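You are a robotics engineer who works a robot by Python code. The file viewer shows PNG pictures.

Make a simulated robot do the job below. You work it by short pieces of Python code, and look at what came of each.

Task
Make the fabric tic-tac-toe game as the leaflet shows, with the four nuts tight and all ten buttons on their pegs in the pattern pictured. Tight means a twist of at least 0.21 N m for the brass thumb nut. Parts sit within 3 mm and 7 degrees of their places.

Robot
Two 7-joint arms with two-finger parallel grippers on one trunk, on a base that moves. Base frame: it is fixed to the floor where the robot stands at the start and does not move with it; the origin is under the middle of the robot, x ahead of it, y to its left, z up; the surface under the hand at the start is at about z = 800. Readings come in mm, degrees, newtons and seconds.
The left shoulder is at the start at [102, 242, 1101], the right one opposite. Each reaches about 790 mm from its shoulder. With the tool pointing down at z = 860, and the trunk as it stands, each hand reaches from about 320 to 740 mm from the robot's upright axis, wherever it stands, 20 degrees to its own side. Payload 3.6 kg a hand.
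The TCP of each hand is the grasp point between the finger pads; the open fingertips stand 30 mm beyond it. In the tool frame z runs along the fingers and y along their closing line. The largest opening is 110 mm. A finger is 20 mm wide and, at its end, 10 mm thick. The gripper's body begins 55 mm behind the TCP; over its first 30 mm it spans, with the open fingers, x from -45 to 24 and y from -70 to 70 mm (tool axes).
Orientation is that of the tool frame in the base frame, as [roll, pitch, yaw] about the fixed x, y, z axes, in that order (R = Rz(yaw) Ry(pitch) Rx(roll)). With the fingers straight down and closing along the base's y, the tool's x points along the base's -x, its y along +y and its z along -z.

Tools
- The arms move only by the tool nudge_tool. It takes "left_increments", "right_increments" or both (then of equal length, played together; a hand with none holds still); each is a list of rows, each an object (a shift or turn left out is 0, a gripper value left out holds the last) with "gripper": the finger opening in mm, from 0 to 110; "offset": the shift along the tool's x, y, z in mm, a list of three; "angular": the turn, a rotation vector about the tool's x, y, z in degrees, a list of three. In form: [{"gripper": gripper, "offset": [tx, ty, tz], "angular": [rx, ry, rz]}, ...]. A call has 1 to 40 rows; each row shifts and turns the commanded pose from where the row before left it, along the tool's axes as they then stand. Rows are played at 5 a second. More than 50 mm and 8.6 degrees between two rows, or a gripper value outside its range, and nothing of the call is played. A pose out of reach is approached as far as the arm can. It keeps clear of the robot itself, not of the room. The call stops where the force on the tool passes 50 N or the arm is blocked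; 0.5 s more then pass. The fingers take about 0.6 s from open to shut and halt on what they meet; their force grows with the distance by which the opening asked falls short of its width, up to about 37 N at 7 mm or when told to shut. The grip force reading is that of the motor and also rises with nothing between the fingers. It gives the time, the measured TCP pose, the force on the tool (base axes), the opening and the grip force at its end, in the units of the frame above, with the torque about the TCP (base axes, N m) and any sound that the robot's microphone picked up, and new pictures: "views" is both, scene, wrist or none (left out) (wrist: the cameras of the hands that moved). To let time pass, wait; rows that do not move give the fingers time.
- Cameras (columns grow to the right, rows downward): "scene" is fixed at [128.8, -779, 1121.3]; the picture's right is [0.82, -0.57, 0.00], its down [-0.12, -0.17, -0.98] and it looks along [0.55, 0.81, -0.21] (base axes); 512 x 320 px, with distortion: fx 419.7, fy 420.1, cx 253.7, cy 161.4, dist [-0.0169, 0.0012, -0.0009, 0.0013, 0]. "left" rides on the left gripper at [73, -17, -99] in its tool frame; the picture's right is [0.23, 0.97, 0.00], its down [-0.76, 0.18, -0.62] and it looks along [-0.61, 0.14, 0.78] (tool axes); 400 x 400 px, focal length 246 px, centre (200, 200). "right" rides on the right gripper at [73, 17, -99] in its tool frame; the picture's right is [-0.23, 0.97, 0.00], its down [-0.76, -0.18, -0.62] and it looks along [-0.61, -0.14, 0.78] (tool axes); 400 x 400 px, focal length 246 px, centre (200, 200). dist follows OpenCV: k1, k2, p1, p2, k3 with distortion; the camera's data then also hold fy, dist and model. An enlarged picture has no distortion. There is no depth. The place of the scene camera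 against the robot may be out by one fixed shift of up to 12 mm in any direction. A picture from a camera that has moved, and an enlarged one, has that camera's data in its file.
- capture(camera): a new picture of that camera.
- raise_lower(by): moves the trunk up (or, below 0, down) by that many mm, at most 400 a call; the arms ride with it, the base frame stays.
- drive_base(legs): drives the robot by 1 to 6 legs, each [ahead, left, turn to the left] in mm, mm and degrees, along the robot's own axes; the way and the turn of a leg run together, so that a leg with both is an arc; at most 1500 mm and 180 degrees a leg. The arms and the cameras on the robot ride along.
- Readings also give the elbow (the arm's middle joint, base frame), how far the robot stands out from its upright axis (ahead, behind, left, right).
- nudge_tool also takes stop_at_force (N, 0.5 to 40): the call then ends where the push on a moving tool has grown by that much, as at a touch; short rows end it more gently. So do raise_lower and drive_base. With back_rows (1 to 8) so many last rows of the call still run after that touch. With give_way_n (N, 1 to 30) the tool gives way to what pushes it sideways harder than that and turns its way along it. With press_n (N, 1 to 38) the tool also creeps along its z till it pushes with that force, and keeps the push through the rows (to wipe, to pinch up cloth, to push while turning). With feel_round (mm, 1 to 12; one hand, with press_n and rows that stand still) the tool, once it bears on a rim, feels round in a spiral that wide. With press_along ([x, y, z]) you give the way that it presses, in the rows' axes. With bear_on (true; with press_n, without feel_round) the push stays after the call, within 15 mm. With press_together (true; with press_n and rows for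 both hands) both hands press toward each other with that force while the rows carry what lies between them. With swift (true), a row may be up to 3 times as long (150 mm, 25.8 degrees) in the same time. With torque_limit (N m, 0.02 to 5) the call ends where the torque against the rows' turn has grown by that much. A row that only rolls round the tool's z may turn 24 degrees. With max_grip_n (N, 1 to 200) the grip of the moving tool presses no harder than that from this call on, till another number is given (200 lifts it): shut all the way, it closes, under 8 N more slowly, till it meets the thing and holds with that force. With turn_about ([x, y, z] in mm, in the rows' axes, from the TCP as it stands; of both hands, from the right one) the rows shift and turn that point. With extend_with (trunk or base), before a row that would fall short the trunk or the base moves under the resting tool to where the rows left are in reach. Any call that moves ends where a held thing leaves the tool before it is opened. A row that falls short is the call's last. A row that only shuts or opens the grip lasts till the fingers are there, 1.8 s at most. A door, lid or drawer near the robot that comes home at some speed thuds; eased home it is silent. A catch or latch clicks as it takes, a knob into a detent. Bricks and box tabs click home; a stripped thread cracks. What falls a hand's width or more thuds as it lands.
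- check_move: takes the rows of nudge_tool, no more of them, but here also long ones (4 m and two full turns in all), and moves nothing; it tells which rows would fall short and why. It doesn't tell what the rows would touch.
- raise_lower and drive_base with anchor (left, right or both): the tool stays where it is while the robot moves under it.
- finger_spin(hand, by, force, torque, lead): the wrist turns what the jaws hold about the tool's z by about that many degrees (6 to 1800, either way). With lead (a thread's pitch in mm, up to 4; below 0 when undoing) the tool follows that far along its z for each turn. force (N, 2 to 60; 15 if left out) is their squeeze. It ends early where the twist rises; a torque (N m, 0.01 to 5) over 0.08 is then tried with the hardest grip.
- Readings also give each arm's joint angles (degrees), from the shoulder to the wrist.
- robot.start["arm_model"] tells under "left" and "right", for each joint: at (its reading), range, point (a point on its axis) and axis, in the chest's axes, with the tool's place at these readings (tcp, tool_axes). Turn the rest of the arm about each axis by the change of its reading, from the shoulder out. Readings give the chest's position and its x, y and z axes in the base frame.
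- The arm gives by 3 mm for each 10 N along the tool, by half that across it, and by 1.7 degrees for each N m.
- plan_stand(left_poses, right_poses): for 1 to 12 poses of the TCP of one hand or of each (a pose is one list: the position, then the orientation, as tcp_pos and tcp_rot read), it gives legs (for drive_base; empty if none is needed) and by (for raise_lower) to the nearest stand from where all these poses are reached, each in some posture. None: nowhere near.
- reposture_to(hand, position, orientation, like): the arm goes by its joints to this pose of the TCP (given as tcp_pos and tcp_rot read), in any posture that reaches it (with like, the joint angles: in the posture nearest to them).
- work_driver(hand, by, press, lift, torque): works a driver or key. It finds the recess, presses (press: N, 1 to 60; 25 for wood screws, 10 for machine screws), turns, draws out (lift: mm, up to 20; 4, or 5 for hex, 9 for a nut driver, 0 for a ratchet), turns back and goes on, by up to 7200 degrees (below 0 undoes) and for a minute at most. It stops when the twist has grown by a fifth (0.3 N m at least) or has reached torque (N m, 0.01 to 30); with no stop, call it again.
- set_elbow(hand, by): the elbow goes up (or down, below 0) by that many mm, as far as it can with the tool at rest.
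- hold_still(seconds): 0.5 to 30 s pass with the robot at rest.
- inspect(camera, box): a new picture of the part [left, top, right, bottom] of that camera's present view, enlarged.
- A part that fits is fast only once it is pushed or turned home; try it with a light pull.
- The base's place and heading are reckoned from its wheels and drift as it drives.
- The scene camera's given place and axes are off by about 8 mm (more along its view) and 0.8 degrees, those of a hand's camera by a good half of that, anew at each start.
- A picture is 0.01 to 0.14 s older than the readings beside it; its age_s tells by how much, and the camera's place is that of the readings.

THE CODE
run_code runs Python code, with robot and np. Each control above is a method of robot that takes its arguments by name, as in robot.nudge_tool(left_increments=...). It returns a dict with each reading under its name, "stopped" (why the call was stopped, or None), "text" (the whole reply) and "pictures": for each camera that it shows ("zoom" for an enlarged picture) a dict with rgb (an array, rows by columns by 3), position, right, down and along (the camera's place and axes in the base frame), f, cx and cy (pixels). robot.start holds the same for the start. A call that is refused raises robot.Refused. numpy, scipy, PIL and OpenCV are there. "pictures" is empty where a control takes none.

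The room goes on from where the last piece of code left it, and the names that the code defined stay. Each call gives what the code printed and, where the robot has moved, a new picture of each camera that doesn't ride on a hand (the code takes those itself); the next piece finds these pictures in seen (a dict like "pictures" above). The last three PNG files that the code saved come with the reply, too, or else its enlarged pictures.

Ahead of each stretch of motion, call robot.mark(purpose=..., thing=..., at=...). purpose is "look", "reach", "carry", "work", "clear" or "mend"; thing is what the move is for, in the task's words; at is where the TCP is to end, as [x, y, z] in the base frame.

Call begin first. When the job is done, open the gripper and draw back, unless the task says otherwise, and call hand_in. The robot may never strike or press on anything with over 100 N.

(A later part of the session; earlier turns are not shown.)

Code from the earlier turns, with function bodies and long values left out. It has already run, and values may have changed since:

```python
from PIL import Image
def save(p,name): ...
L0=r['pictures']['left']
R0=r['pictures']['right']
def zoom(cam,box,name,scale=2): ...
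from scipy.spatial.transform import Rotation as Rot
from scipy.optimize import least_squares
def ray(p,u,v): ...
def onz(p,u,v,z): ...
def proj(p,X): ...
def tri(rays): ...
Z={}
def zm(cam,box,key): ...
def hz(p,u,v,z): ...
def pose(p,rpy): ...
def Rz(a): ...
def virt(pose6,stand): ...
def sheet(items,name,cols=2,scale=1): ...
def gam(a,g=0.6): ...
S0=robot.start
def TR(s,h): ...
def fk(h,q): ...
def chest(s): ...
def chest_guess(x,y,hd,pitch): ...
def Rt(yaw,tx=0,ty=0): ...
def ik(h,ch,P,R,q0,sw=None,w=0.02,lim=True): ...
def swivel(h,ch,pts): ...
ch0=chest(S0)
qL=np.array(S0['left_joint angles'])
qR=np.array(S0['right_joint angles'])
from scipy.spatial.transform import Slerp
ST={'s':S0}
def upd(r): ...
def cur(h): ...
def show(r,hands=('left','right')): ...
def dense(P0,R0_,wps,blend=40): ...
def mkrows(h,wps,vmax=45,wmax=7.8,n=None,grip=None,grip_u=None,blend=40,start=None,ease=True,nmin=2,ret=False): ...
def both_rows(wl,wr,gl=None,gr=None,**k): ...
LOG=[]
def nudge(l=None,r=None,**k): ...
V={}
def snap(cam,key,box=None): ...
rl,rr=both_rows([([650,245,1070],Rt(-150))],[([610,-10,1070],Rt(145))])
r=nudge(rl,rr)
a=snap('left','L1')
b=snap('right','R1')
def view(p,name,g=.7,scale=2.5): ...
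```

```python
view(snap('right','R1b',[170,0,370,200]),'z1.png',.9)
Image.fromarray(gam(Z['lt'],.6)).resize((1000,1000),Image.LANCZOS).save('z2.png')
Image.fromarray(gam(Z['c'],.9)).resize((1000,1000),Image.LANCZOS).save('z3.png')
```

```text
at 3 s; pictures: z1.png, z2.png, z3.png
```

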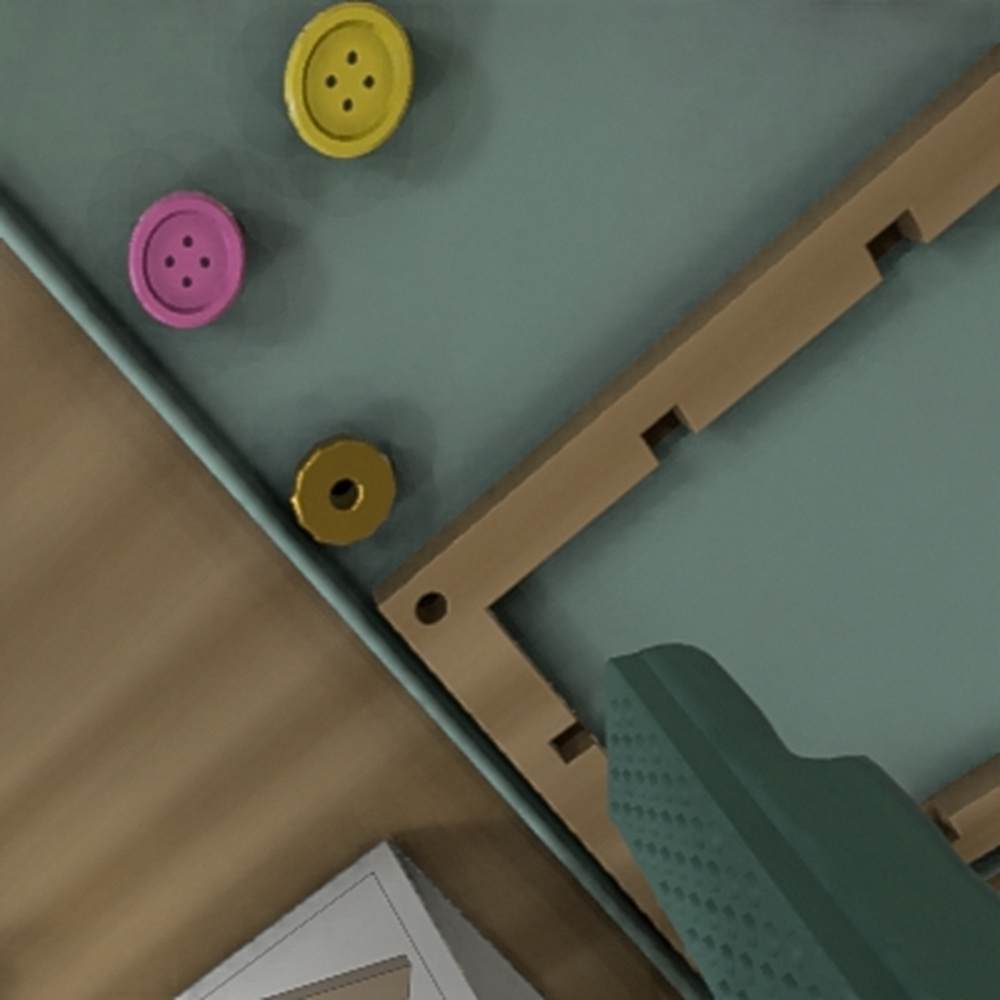

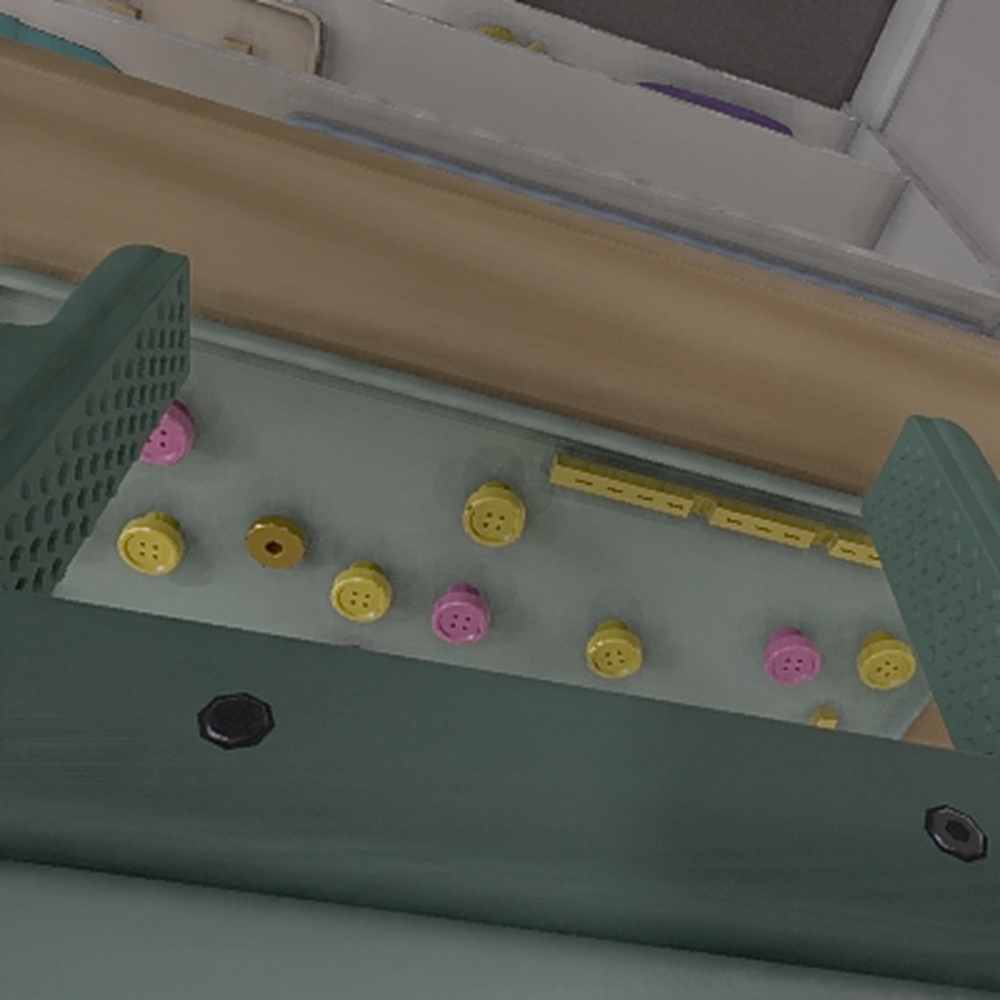

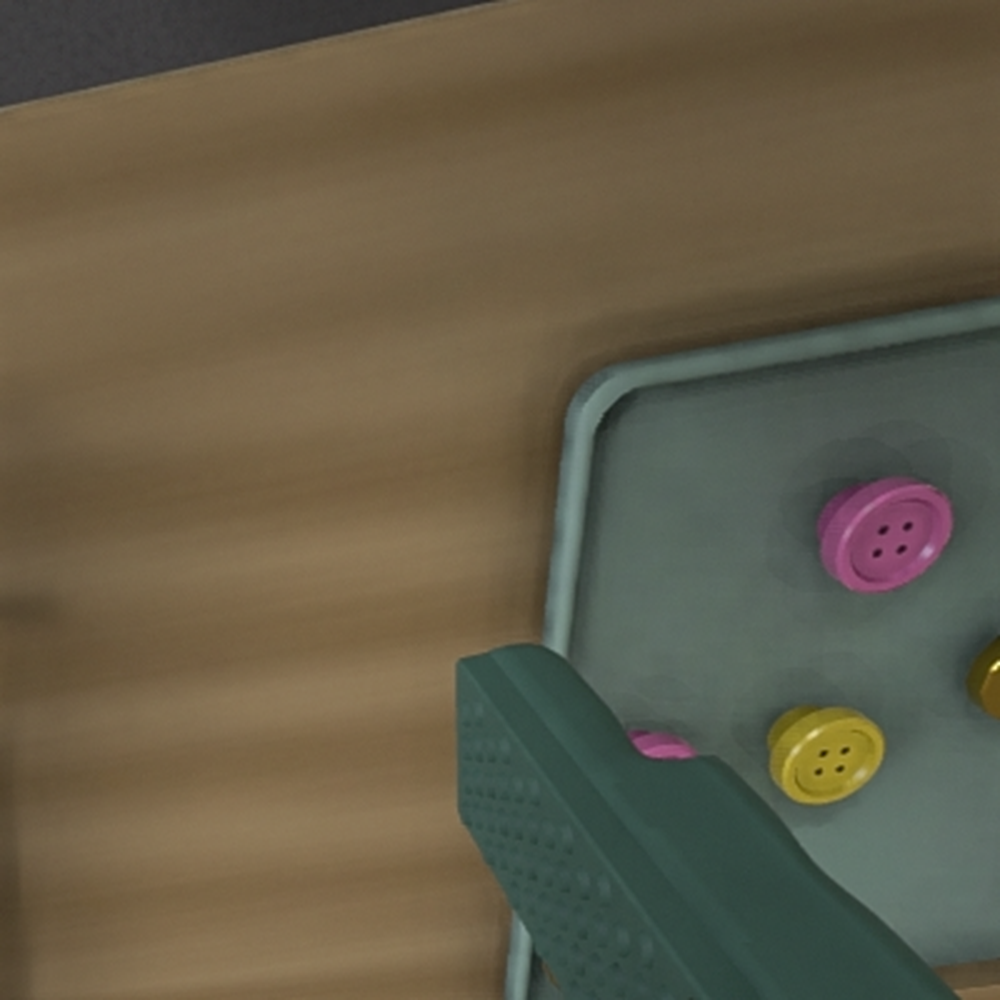

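```python
def mount(h):
    a=np.radians(13)*(-1 if h=='left' else 1);t=np.radians(38.5)
    e=np.array([np.cos(a),np.sin(a),0]);rt=np.array([-np.sin(a),np.cos(a),0]);al=-np.sin(t)*e+np.array([0,0,np.cos(t)])
    return np.array([75*e[0],75*e[1],-99]),np.stack([rt,np.cross(al,rt),al],1)
def camR(p):
    M=np.stack([p['right'],p['down'],p['along']],1);return Rot.from_matrix(M).as_matrix()
def tcp_of(p,h=None):
    mp,mR=mount(h or p['cam']);R=camR(p)@mR.T;return np.array(p['position'])-R@mp,R
for k in ('lt','fl1','fl2','a'): Z[k]['cam']='left';V[k]=Z[k]
for k in ('rb','fr1','fr2','b','c'): Z[k]['cam']='right';V[k]=Z[k]
zm('scene',[115,155,205,210],'s2')
for k in ('sb','st','sf','sfr','s2','s3'): Z[k]['cam']='scene';V[k]=Z[k]
OBS=[];FOBS=[];STAND={}
def ob(key,scale,d,sig=1.5,stand=0):
    STAND[key]=stand
    for n,(u,v) in d.items(): OBS.append((key,n,u/scale,v/scale,sig/scale))
def fob(key,scale,w,d,sig=3):
    for (sx,sy),(u,v) in d.items(): FOBS.append((key,sx,sy,w,u/scale,v/scale,sig/scale))
ob('s2',2,dict(Y5=(410,131),P3=(510,160),Y4=(715,218),Y1=(576,329),P2=(840,291),Y3=(925,339),N1=(948,420),P1=(828,495)),2)
ob('sf',2,dict(P4=(354,451),Y2=(323,576),P5=(418,629),N2=(690,613),fNL=(452,409),fFL=(975,333),fNR=(842,590),cNL=(79,219),cFL=(606,159),cFR=(962,277),cNR=(384,357)),2)
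ob('lt',2.5,dict(P1=(161,439),Y2=(149,549),N1=(274,547),Y3=(361,598),Y1=(494,521),P2=(461,623),Y4=(614,657),P3=(792,664),Y5=(886,667)))
ob('c',2.5,dict(P1=(892,539),Y2=(832,761)))
ob('R1b',2.5,dict(Y2=(350,81),P5=(187,262),N2=(346,494),fNR=(431,608)))
ob('L1b',2.5,dict(P4=(74,173),P2=(321,151),Y4=(479,359),P3=(672,501),Y5=(762,572),fNL=(79,405)))
ob('L1a',2.5,dict(fNL=(368,86),cNR=(451,133),cNL=(945,628),cFR=(32,556),Y4=(893,27),hNR=(453,192),hNL=(901,627),hFR=(80,560)),2)
ob('R1a',2.5,dict(sNL=(244,380),pNL=(321,548),pNM=(207,665),pNR=(108,770),pFL=(636,774),sFL=(810,806)),2)
ob('rb',2,dict(sNL=(586,297),sNR=(54,347),sFL=(649,641),p10=(70,221),pNL=(504,380),pNM=(359,392),pNR=(215,405),pML=(533,485),pFL=(556,573),pFM=(434,581)))
ob('sb',2,dict(sNL=(186,213),sNR=(476,431),sFL=(555,146),sFR=(913,316),p10=(330,492),pNL=(318,265),pNM=(401,323),pNR=(498,392),pML=(433,241),pMM=(522,297),pMR=(626,361),pFL=(540,220),pFM=(635,270),pFR=(744,330)))
fob('fl1',2,110,{(-1,-1):(542,560),(1,-1):(542,215)});fob('fl2',2,110,{(-1,1):(172,430),(1,1):(320,151)})
fob('fr1',2,110.2,{(-1,-1):(641,490),(1,-1):(480,203)});fob('fr2',2,110.2,{(-1,1):(245,602),(1,1):(242,249)})
PAR=dict(bx=575,by=-312,bt=-7,sa=91.5,sb=103,pa=53,pb=61.5,zs=860,zp=847,fx=792,fy=92,ft=-3,zf=835,cx=813,cy=342,ct=-3,cz=846,ctx=0,cty=0,mg=12,zB=835,zN=828,wx=9.4,dy=0,zt=30)
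PRI=dict(dy=(0,.4),zt=(30,.3),ctx=(0,2),cty=(0,2))
for c in ('left','right','scene'):
    for i in range(6): PAR[c+str(i)]=0;PRI[c+str(i)]=(0,(12 if c=='scene' else 4) if i<3 else (.8 if c=='scene' else .4))
for n,xy in dict(Y1=(534,225),Y2=(592,77),Y3=(597,173),Y4=(601,296),Y5=(572,424),P1=(528,70),P2=(598,220),P3=(581,379),P4=(650,170),P5=(605,30),N1=(581,131),N2=(665,-5),p10=(434,-378)).items(): PAR[n+'x'],PAR[n+'y']=xy
PAR['p10z']=842
IX={'N':-1,'M':0,'F':1};IY={'L':1,'M':0,'R':-1}
def point(n,P):
    if n=='p10': return np.array([P['p10x'],P['p10y'],P['p10z']])
    if n[0] in 'YP': return np.array([P[n+'x'],P[n+'y'],P['zB']])
    if n[0]=='N': return np.array([P[n+'x'],P[n+'y'],P['zN']])
    if n[0]=='X': return np.array([P[n+'x'],P[n+'y'],P[n+'z']])
    i,j=IX[n[1]],IY[n[2]]
    if n[0]=='s': return np.array([P['bx'],P['by'],P['zs']])+Rz(P['bt'])@[i*P['sa'],j*P['sb'],0]
    if n[0]=='p': return np.array([P['bx'],P['by'],P['zp']])+Rz(P['bt'])@[i*P['pa'],j*P['pb'],0]
    if n[0]=='f': return np.array([P['fx'],P['fy'],P['zf']])+Rz(P['ft'])@[i*P['sa'],j*P['sb'],0]
    Rc=Rot.from_euler('xyz',[P['ctx'],P['cty'],P['ct']],degrees=True).as_matrix();c=np.array([P['cx'],P['cy'],P['cz']])
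    if n[0]=='c': return c+Rc@[i*(P['sa']+P['mg']),j*(P['sb']+P['mg']),0]
    if n[0]=='h': return c+Rc@[i*P['sa'],j*P['sb'],0]
    if n[0]=='g': return c+Rc@[i*P['pa'],j*P['pb'],0]
def standT(k,P):
    if k==0: return np.eye(3),np.zeros(3)
    R=Rz(P['S%dt'%k]);o=np.array([600,0,0.]);return R,o-R@o+[P['S%dx'%k],P['S%dy'%k],P.get('S%dz'%k,0)]
def corr(p,P=None,stand=0):
    P=P or PAR;c=p['cam'];R=camR(p);d=[P[c+str(i)] for i in range(6)]
    pos=np.array(p['position'])+R@d[:3];R=R@Rot.from_rotvec(np.radians(d[3:])).as_matrix()
    if c!='scene' and stand:
        Rs,ts=standT(stand,P);pos=Rs@pos+ts;R=Rs@R
    return dict(position=pos,right=R[:,0],down=R[:,1],along=R[:,2],f=p['f'],cx=p['cx'],cy=p['cy'],rgb=p['rgb'],cam=c)
def resid(P):
    r=[];C={}
    for key,n,u,v,s in OBS:
        if key not in C: C[key]=corr(V[key],P,STAND[key])
        r+=list((proj(C[key],point(n,P))-[u,v])/s)
    for key,sx,sy,w,u,v,s in FOBS:
        t,R=tcp_of(V[key]);r+=list((proj(corr(V[key],P),t+R@[sx*P['wx'],sy*(w/2+P['dy']),P['zt']])-[u,v])/s)
    for k,(m,s) in PRI.items(): r.append((P[k]-m)/s)
    return np.array(r)
def solve(free=None,verbose=True):
    ks=list(free or PAR)
    s=least_squares(lambda x:resid({**PAR,**dict(zip(ks,x))}),[PAR[k] for k in ks],loss='soft_l1',f_scale=2,x_scale=1.)
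    PAR.update(zip(ks,s.x));sd=np.sqrt(np.diag(np.linalg.pinv(s.jac.T@s.jac)));r=resid(PAR)
    if verbose: print(' '.join('%s=%.2f(%.2f)'%(k,PAR[k],e) for k,e in zip(ks,sd)))
    print('rms',r.std(),[(o[0],o[1],np.round(r[2*i:2*i+2],1).tolist()) for i,o in enumerate(OBS+FOBS) if np.abs(r[2*i:2*i+2]).max()>2.2])
solve()
c=corr(V['L1b'])
for z in (810,815): print([onz(c,u/2.5,v/2.5,z) for u,v in [(503,957),(700,845),(1000,680)]])
```

```text
bx=574.67(0.48) by=-310.29(0.40) bt=-7.89(0.10) sa=91.40(0.23) sb=103.41(0.20) pa=53.70(0.21) pb=61.58(0.24) zs=853.52(1.15) zp=839.44(1.18) fx=807.62(0.54) fy=103.35(0.48) ft=-3.94(0.14) zf=818.89(1.25) cx=824.11(0.62) cy=342.45(0.57) ct=-4.02(0.12) cz=831.83(1.30) ctx=0.09(0.17) cty=-0.11(0.19) mg=11.02(0.27) zB=824.50(1.17) zN=818.78(1.22) wx=9.77(0.09) dy=0.38(0.31) zt=30.02(0.30) left0=2.06(0.33) left1=3.29(0.36) left2=-5.92(0.93) left3=-0.33(0.12) left4=-0.39(0.10) left5=-0.33(0.07) right0=2.28(0.26) right1=-1.42(0.39) right2=1.50(0.90) right3=0.43(0.15) right4=0.10(0.08) right5=0.36(0.06) scene0=-7.65(1.10) scene1=6.34(1.60) scene2=11.40(1.52) scene3=-0.23(0.07) scene4=0.68(0.06) scene5=0.13(0.09) Y1x=546.67(0.62) Y1y=226.40(0.79) Y2x=600.95(0.45) Y2y=73.09(0.46) Y3x=607.92(0.64) Y3y=172.25(0.79) Y4x=617.06(0.52) Y4y=301.94(0.52) Y5x=591.92(0.62) Y5y=440.15(0.83) P1x=537.21(0.49) P1y=78.46(0.61) P2x=611.58(0.53) P2y=221.91(0.48) P3x=600.09(0.59) P3y=391.46(0.72) P4x=666.80(0.54) P4y=171.13(0.50) P5x=597.47(0.45) P5y=22.82(0.44) N1x=590.58(0.63) N1y=128.44(0.78) N2x=667.52(0.49) N2y=11.45(0.49) p10x=432.86(0.61) p10y=-376.00(0.64) p10z=834.45(1.20)
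rms 0.5608490531128753 [('c', 'Y2', [-2.1, -2.8])]
[array([806. , 553.4, 810. ]), array([688.4, 559.9, 810. ]), array([548.1, 570.5, 810. ])]
[array([803.1, 548.4, 815. ]), array([687.1, 554.9, 815. ]), array([548.7, 565.4, 815. ])]
at 3 s; pictures: 100_zoom.png
```

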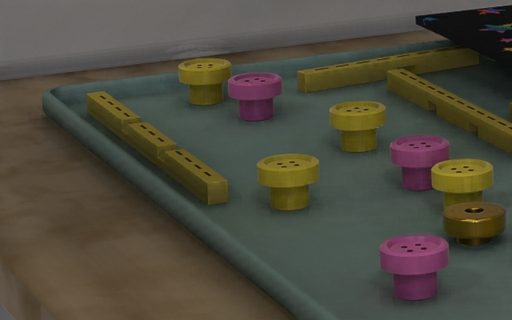

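```python
c=corr(V['lt'])
print('cabinet floor edge',[onz(c,u/2.5,v/2.5,0) for u,v in [(520,2),(840,105)]],'baseboard',[onz(c,u/2.5,v/2.5,0) for u,v in [(895,2),(848,102)]])
print('table edge',[onz(c,u/2.5,v/2.5,803) for u,v in [(0,55),(500,200),(1000,355)]])
robot.mark(purpose='reach',thing='fabric',at=[833,467,853])
r=upd(robot.raise_lower(by=-130));show(r);print(r['chest axes'],r['trunk travel left (down, up)'])
```

```text
cabinet floor edge [array([479.8, 189.7,   0. ]), array([497.2, 560. ,   0. ])] baseboard [array([388.8, 575.6,   0. ]), array([492.2, 567.5,   0. ])]
table edge [array([401.9,  19.7, 803. ]), array([411. , 201.7, 803. ]), array([426. , 420.5, 803. ])]
t 5.3 stopped None base [0.6, -2.6, 0.0] out [701.0, 270.0, 468.0, 314.0] chest [140.9, 0.4, 977.9]
  left [649.1, 243.8, 941.0] [180.0, 0.1, -150.0] F [1.2, -0.1, -0.5] T [0.01, -0.02, -0.02] w 110.0 0.1 
     q [137.4, 34.9, -100.9, 73.3, 150.6, -122.7, 110.4] elb [408.4, 399.0, 1079.1]
  right [610.8, -10.2, 941.3] [-179.9, 0.2, 145.2] F [0.2, 0.4, 0.0] T [-0.03, -0.02, -0.01] w 110.2 0.1 
     q [141.0, 5.3, -104.1, 67.4, -96.4, 111.4, -122.6] elb [439.7, -241.8, 1107.9]
[[0.9205, 0.0, -0.3908], [0.0, 1.0, -0.0001], [0.3908, 0.0001, 0.9205]] [-89.0, 674.0]
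at 5 s; pictures: scene
```

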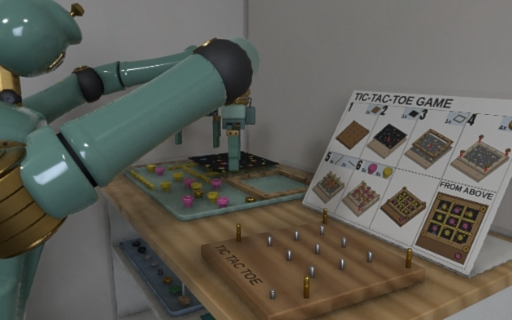

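```python
stand=(163,82,12)
def rel(P,yaw,stand):
    b=ST['s']['robot x, y, heading']
    return Rz(b[2]-stand[2])@(np.array(P,float)-[stand[0],stand[1],0])+[b[0],b[1],0],Rt(yaw-stand[2]+b[2])
ey=Rz(PAR['ct'])@[0,1,0];C0=np.array([PAR['cx'],PAR['cy'],895]);hw=PAR['sb']+PAR['mg']
wl=rel(C0+ey*(hw+22),-94,stand);wr=rel(C0-ey*(hw+22),86,stand);print(wl[0],wr[0])
rl,rr=both_rows([wl],[wr],gl=100,gr=100)
t=robot.check_move(left_increments=rl,right_increments=rr)['text'];print(t)
if t.startswith('every'):
    r=nudge(rl,rr);show(r)
    a=snap('left','L2');b=snap('right','R2');sheet([gam(a,.7),gam(b,.8)],'z1.png',scale=2)
```

```text
[739.1 245.8 895. ] [663.8 -16.4 895. ]
every row is in reach
t 8.1 stopped None base [0.7, -2.6, 0.0] out [806.0, 270.0, 366.0, 302.0] chest [143.0, 0.1, 975.7]
  left [739.4, 246.2, 893.5] [179.5, 0.1, -106.1] F [-1.0, 0.5, 0.1] T [0.01, 0.01, -0.02] w 100.1 0.0 
     q [127.6, 16.0, -101.2, 33.4, 145.0, -121.3, 132.4] elb [458.8, 300.7, 1039.9]
  right [663.3, -17.3, 893.7] [180.0, -0.1, 74.1] F [0.3, 0.4, 0.1] T [0.0, 0.05, -0.02] w 100.0 0.1 
     q [133.6, 1.1, -105.8, 53.7, -100.2, 109.9, -59.8] elb [453.0, -224.4, 1069.5]
  ["left joints allow a turn about the tool's z of: [320.0, -40.0]", "right joints allow a turn about the tool's z of: [240.0, -110.0]"]
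at 8 s; pictures: scene, z1.png
```

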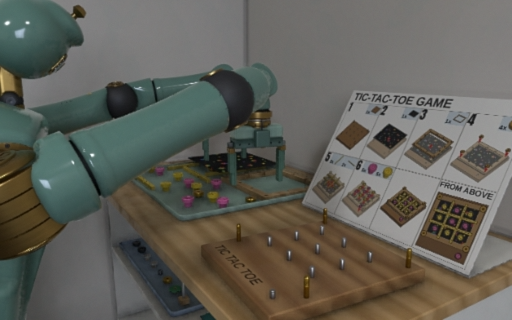

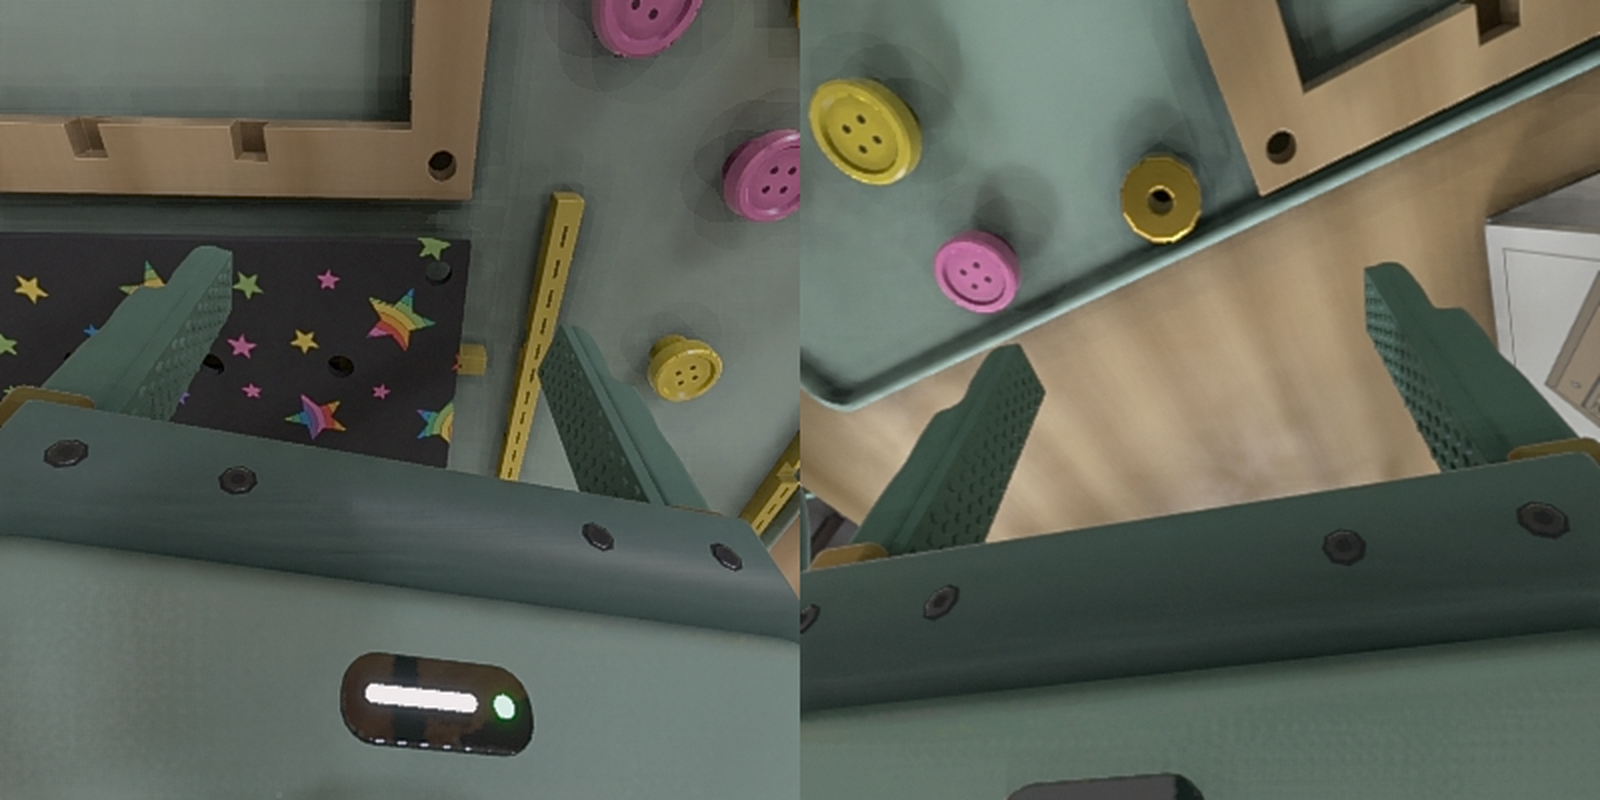

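```python
view(snap('left','L2a',[195,10,400,215]),'z1.png',.6)
view(snap('right','R2a',[0,30,180,210]),'z2.png',.9)
view(snap('right','R2b',[150,40,320,210]),'z3.png',.9)
```

```text
at 8 s; pictures: z1.png, z2.png, z3.png
```

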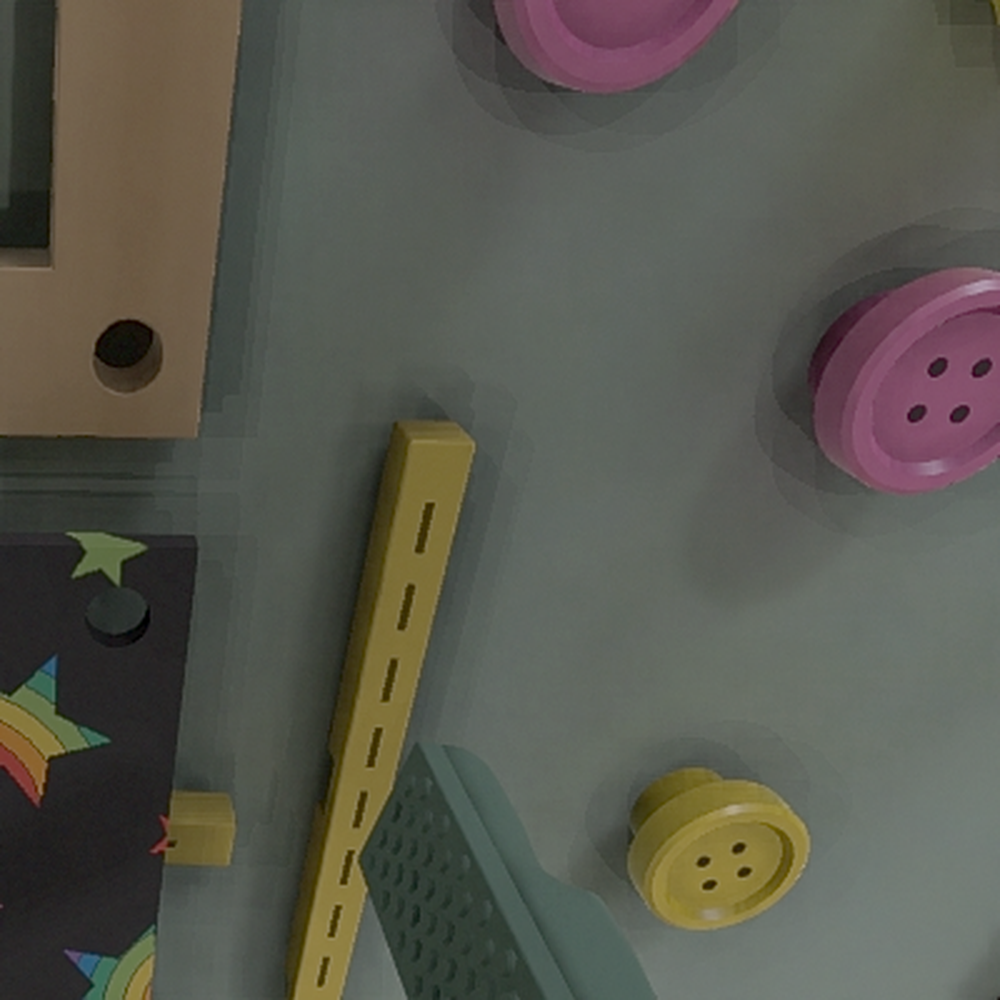

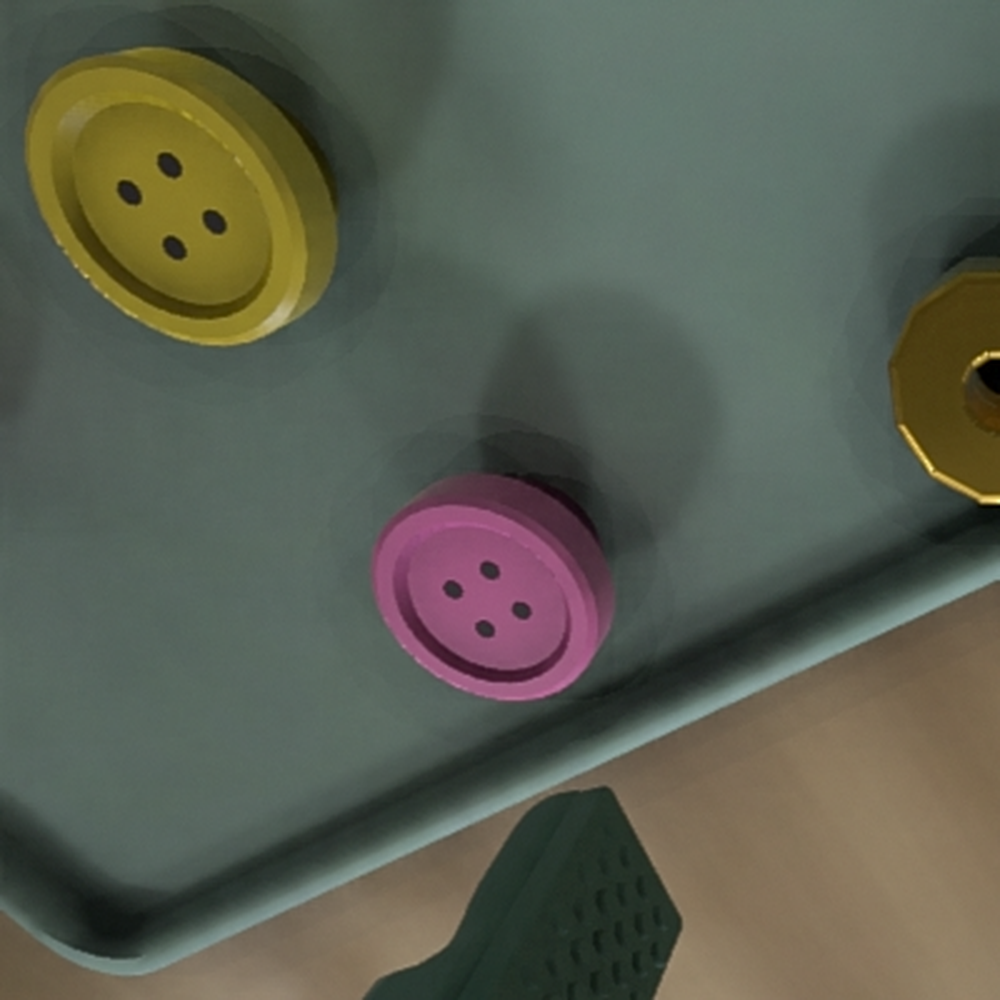

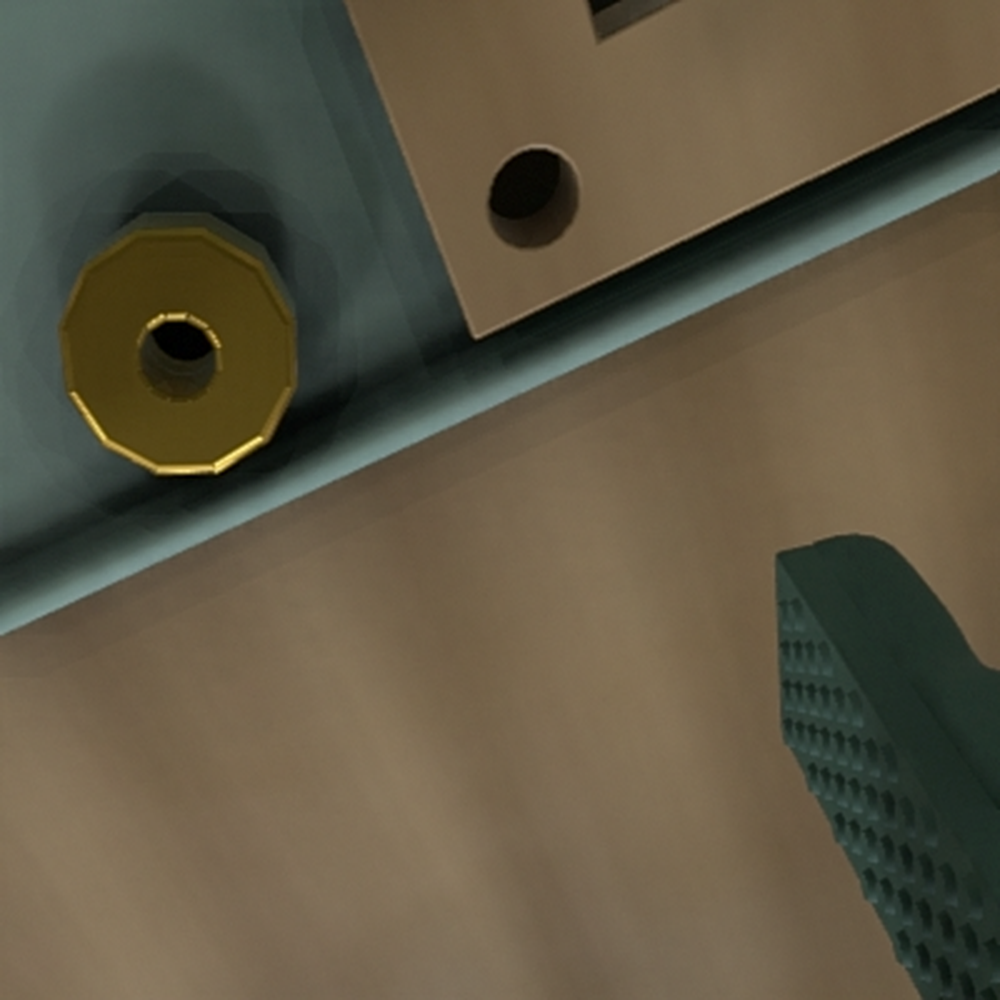

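```python
ob('L2a',2.5,dict(fNL=(128,356),P2=(949,391),Y4=(724,867),hNR=(117,617),cNR=(197,548)))
ob('R2a',2.5,dict(Y2=(172,207),P5=(487,600)))
ob('R2b',2.5,dict(N2=(180,357),fNR=(534,197)))
fob('L2a',2.5,100.1,{(-1,1):(358,859),(1,1):(417,741)},2)
fob('R2a',2.5,100,{(-1,-1):(684,923),(1,-1):(609,785)},2)
fob('R2b',2.5,100,{(-1,1):(779,735),(1,1):(775,554)},2)
solve()
def W(key,u,v,z,s=2.5,stand=None): return onz(corr(V[key],stand=STAND.get(key,0) if stand is None else stand),u/s,v/s,z)
nrm=np.linalg.norm
print('nut dia',nrm(W('R2b',59,335,PAR['zN']-1)-W('R2b',299,380,PAR['zN']-1)),'hole',nrm(W('R2b',138,355,PAR['zN'])-W('R2b',222,358,PAR['zN'])))
print('frame hole',nrm(W('R2b',488,200,PAR['zf'])-W('R2b',580,194,PAR['zf'])),'corner',Rz(-PAR['ft'])@(W('R2b',474,340,PAR['zf'])-point('fNR',PAR)),'inner',Rz(-PAR['ft'])@(W('L2a',52,268,PAR['zf'])-point('fNL',PAR)))
print('fab hole',nrm(W('L2a',85,617,PAR['cz'])-W('L2a',150,617,PAR['cz'])))
print('button',nrm(W('R2a',372,572,PAR['zB']+1)-W('R2a',600,640,PAR['zB']+1)),'strip w',nrm(W('L2a',409,444,817)-W('L2a',475,444,817)))
```

```text
bx=575.44(0.37) by=-310.84(0.34) bt=-7.85(0.10) sa=91.61(0.23) sb=103.44(0.17) pa=53.80(0.21) pb=61.62(0.24) zs=855.66(0.61) zp=841.69(0.60) fx=807.96(0.29) fy=103.59(0.20) ft=-3.58(0.09) zf=820.91(0.65) cx=823.76(0.32) cy=342.01(0.39) ct=-4.04(0.11) cz=833.73(0.73) ctx=-0.03(0.16) cty=-0.13(0.19) mg=10.75(0.17) zB=825.97(0.49) zN=820.40(0.60) wx=9.86(0.06) dy=0.88(0.15) zt=30.02(0.30) left0=2.23(0.22) left1=3.18(0.28) left2=-7.32(0.48) left3=-0.43(0.06) left4=-0.44(0.06) left5=-0.40(0.06) right0=2.31(0.20) right1=-2.39(0.28) right2=-0.02(0.49) right3=-0.01(0.07) right4=0.09(0.06) right5=0.32(0.05) scene0=-6.31(0.99) scene1=4.40(1.30) scene2=10.78(1.49) scene3=-0.24(0.07) scene4=0.63(0.05) scene5=0.00(0.09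) Y1x=546.69(0.55) Y1y=225.97(0.70) Y2x=601.70(0.32) Y2y=71.83(0.25) Y3x=608.09(0.57) Y3y=171.92(0.70) Y4x=616.67(0.36) Y4y=301.46(0.34) Y5x=591.69(0.52) Y5y=439.55(0.66) P1x=537.62(0.40) P1y=78.01(0.47) P2x=611.32(0.37) P2y=221.31(0.26) P3x=599.91(0.49) P3y=390.90(0.59) P4x=666.80(0.44) P4y=170.67(0.43) P5x=598.23(0.30) P5y=22.14(0.23) N1x=590.74(0.56) N1y=127.98(0.68) N2x=668.35(0.22) N2y=10.47(0.22) p10x=433.86(0.51) p10y=-376.39(0.58) p10z=836.15(0.75)
rms 0.7597495029619346 [('c', 'Y2', [-5.0, -2.6]), ('rb', 'sNR', [-2.5, 0.1])]
nut dia 27.65660997602252 hole 9.534561864499402
frame hole 9.750098423217894 corner [-11.  -10.9   0. ] inner [ 10.5 -10.6   0. ]
fab hole 9.573157295828501
button 27.99097901291208 strip w 9.726524865572708
at 8 s; pictures: none, as the robot has not moved
```

```python
def corr(p,P=None,stand=0):
    P=P or PAR;c=p['cam'];R=camR(p);d=[P[c+str(i)] for i in range(6)]
    pos=np.array(p['position'])+R@d[:3];R=R@Rot.from_rotvec(np.radians(d[3:])).as_matrix()
    if c!='scene' and stand:
        Rs,ts=standT(stand,P);pos=Rs@pos+ts;R=Rs@R
    return dict(position=pos,right=R[:,0],down=R[:,1],along=R[:,2],f=p['f']*(1+P.get(c+'f',0)/100),cx=p['cx'],cy=p['cy'],rgb=p['rgb'],cam=c)
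P_old=dict(PAR)
for c in ('left','right','scene'): PAR[c+'f']=0;PRI[c+'f']=(0,2)
PRI['dy']=(0.5,.7)
solve()
for k in ('L0','L1','L2','R0','R1','R2'):
    p=V[k];t,R=tcp_of(p);t2,R2=TR(p['s'],p['cam']);print(k,t,t2-t,np.round(np.degrees(Rot.from_matrix(R2@R.T).as_rotvec()),2).tolist())
```

```text
bx=576.05(0.43) by=-310.59(0.37) bt=-7.79(0.10) sa=91.57(0.23) sb=103.40(0.19) pa=53.71(0.22) pb=61.58(0.24) zs=854.65(0.74) zp=840.64(0.74) fx=807.95(0.30) fy=103.67(0.20) ft=-3.54(0.09) zf=820.79(0.66) cx=823.60(0.33) cy=341.98(0.40) ct=-4.00(0.11) cz=833.95(0.74) ctx=0.05(0.16) cty=-0.14(0.20) mg=10.75(0.18) zB=826.00(0.49) zN=820.26(0.60) wx=9.88(0.07) dy=0.98(0.20) zt=30.03(0.30) left0=2.19(0.23) left1=3.20(0.31) left2=-7.29(0.86) left3=-0.43(0.07) left4=-0.43(0.06) left5=-0.39(0.06) right0=2.17(0.21) right1=-2.05(0.31) right2=-1.55(0.83) right3=0.09(0.09) right4=0.13(0.06) right5=0.32(0.05) scene0=-5.23(1.10) scene1=5.93(1.46) scene2=10.33(3.39) scene3=-0.16(0.08) scene4=0.57(0.06) scene5=0.04(0.09) Y1x=546.72(0.57) Y1y=225.97(0.71) Y2x=601.68(0.31) Y2y=71.95(0.29) Y3x=608.08(0.58) Y3y=171.84(0.70) Y4x=616.52(0.38) Y4y=301.46(0.34) Y5x=591.57(0.55) Y5y=439.77(0.68) P1x=537.57(0.40) P1y=77.57(0.53) P2x=611.19(0.41) P2y=221.24(0.28) P3x=599.80(0.52) P3y=391.04(0.63) P4x=666.67(0.45) P4y=170.54(0.44) P5x=598.29(0.29) P5y=22.13(0.24) N1x=590.80(0.55) N1y=127.92(0.69) N2x=668.36(0.21) N2y=10.47(0.23) p10x=434.39(0.55) p10y=-376.35(0.60) p10z=835.11(0.90) leftf=-0.15(0.27) rightf=0.87(0.32) scenef=0.10(0.40)
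rms 0.6865362696989563 [('c', 'Y2', [-3.0, -2.4]), ('rb', 'sNR', [-2.4, 0.4])]
L0 [ 353.1  213.6 1079.4] [-1.6  1.1  1.5] [-0.13, -0.11, -0.16]
L1 [ 651.2  242.8 1070.2] [0.6 0.1 0.5] [0.03, -0.01, -0.15]
L2 [739.5 245.5 893.6] [-0.1  0.7 -0.1] [-0.07, 0.18, -0.22]
R0 [ 453.3 -147.  1056.7] [-1.4  1.5 -0. ] [0.04, 0.19, -0.0]
R1 [ 609.   -10.1 1071.3] [ 0.6  0.6 -0. ] [0.06, 0.04, 0.26]
R2 [664.5 -17.5 893.2] [-1.2  0.2  0.5] [0.04, -0.04, 0.1]
at 8 s; pictures: none, as the robot has not moved
```

```python
for c in ('left','right','scene'): PRI[c+'f']=(0,.25)
solve(verbose=False)
def leg(to,frm=None):
    b=frm or ST['s']['robot x, y, heading'];dt=to[2]-b[2];h=np.radians(dt)/2
    d=Rz(-b[2]-dt/2)@[to[0]-b[0],to[1]-b[1],0]/(np.sinc(h/np.pi))
    return [round(float(d[0]),1),round(float(d[1]),1),round(float(dt),2)]
print(leg(stand))
r=upd(robot.drive_base(legs=[leg(stand)]));show(r)
a=snap('left','L3');b=snap('right','R3');sheet([gam(a,.6),gam(b,.7)],'z1.png',scale=2)
print(tcp_of(a)[0],tcp_of(b)[0])
```

```text
rms 0.714817734133704 [('c', 'Y2', [-4.1, -2.5]), ('rb', 'sNR', [-2.4, 0.2])]
[170.6, 67.3, 12.0]
t 12.8 stopped None base [160.3, 86.5, 12.5] out [805.0, 311.0, 366.0, 302.0] chest [301.3, 115.9, 975.2]
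  left [830.9, 483.7, 892.8] [179.8, 0.2, -93.8] F [1.0, 0.2, -0.3] T [0.03, -0.04, -0.02] w 100.1 0.1 
     q [127.6, 16.1, -101.2, 33.4, 145.0, -121.3, 132.4] elb [546.2, 476.8, 1042.9]
  right [812.4, 210.5, 894.0] [179.8, 0.0, 86.5] F [0.5, -0.4, 0.1] T [-0.01, 0.01, 0.0] w 100.0 0.1 
     q [133.6, 1.2, -105.8, 53.7, -100.2, 109.9, -59.9] elb [650.7, -35.1, 1067.1]
  ['the trunk leant on something, up to 13 N']
[831.7 483.8 893.3] [813.5 210.7 893.3]
at 13 s; pictures: scene, z1.png
```

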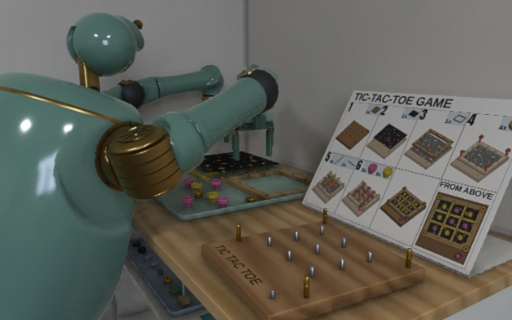

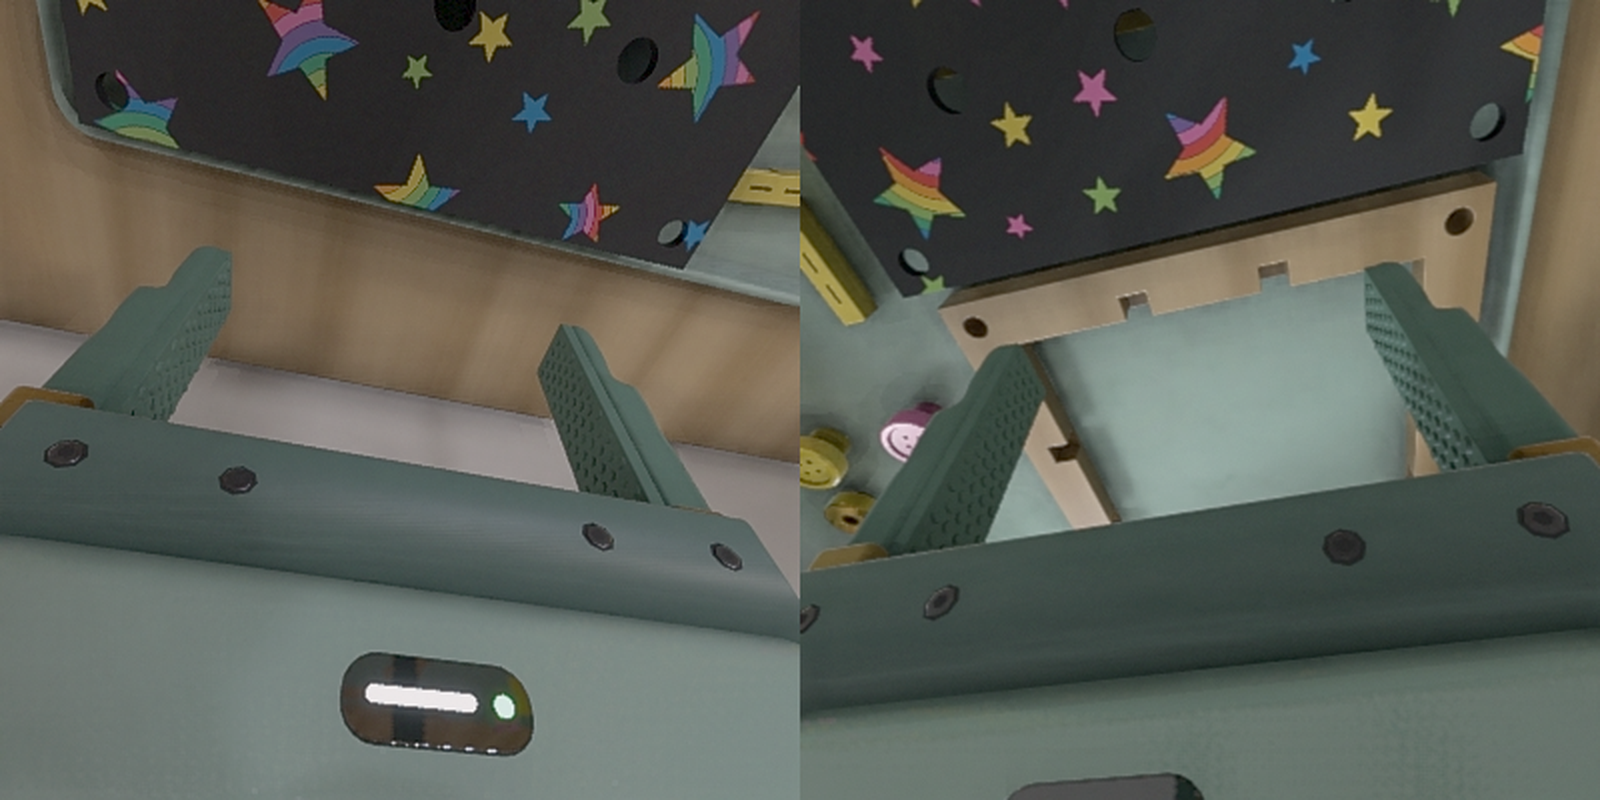

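```python
robot.mark(purpose='mend',thing='trunk off the table edge',at=[828,474,893])
b=ST['s']['robot x, y, heading']
r=upd(robot.drive_base(legs=[leg((b[0]-10,b[1]+3,b[2]-1.2))]));show(r)
a=snap('left','L3');b=snap('right','R3');print(tcp_of(a)[0],tcp_of(b)[0])
view(snap('left','L3a',[20,0,220,200]),'z1.png',.5)
view(snap('left','L3b',[200,0,400,200]),'z2.png',.5)
sheet([gam(snap('right','R3a',[20,10,200,190]),.6),gam(snap('right','R3b',[200,0,380,180]),.6)],'z3.png',scale=2)
```

```text
t 13.7 stopped None base [151.0, 86.3, 11.0] out [806.0, 306.0, 366.0, 302.0] chest [292.5, 116.2, 975.2]
  left [830.5, 473.3, 893.1] [179.5, 0.1, -95.0] F [0.2, 0.2, 0.8] T [-0.01, 0.03, -0.01] w 100.1 0.0 
     q [127.6, 16.1, -101.2, 33.5, 145.0, -121.3, 132.4] elb [546.3, 472.9, 1035.9]
  right [806.2, 200.5, 891.5] [180.0, -0.2, 85.2] F [0.0, -0.5, -0.5] T [0.02, 0.02, 0.01] w 100.0 0.1 
     q [133.6, 1.2, -105.8, 53.7, -100.2, 109.9, -59.8] elb [641.8, -38.7, 1066.2]
  ['the trunk leant on something, up to 8 N']
[831.4 473.4 891.9] [807.1 199.3 891.9]
at 14 s; pictures: scene, z1.png, z2.png, z3.png
```

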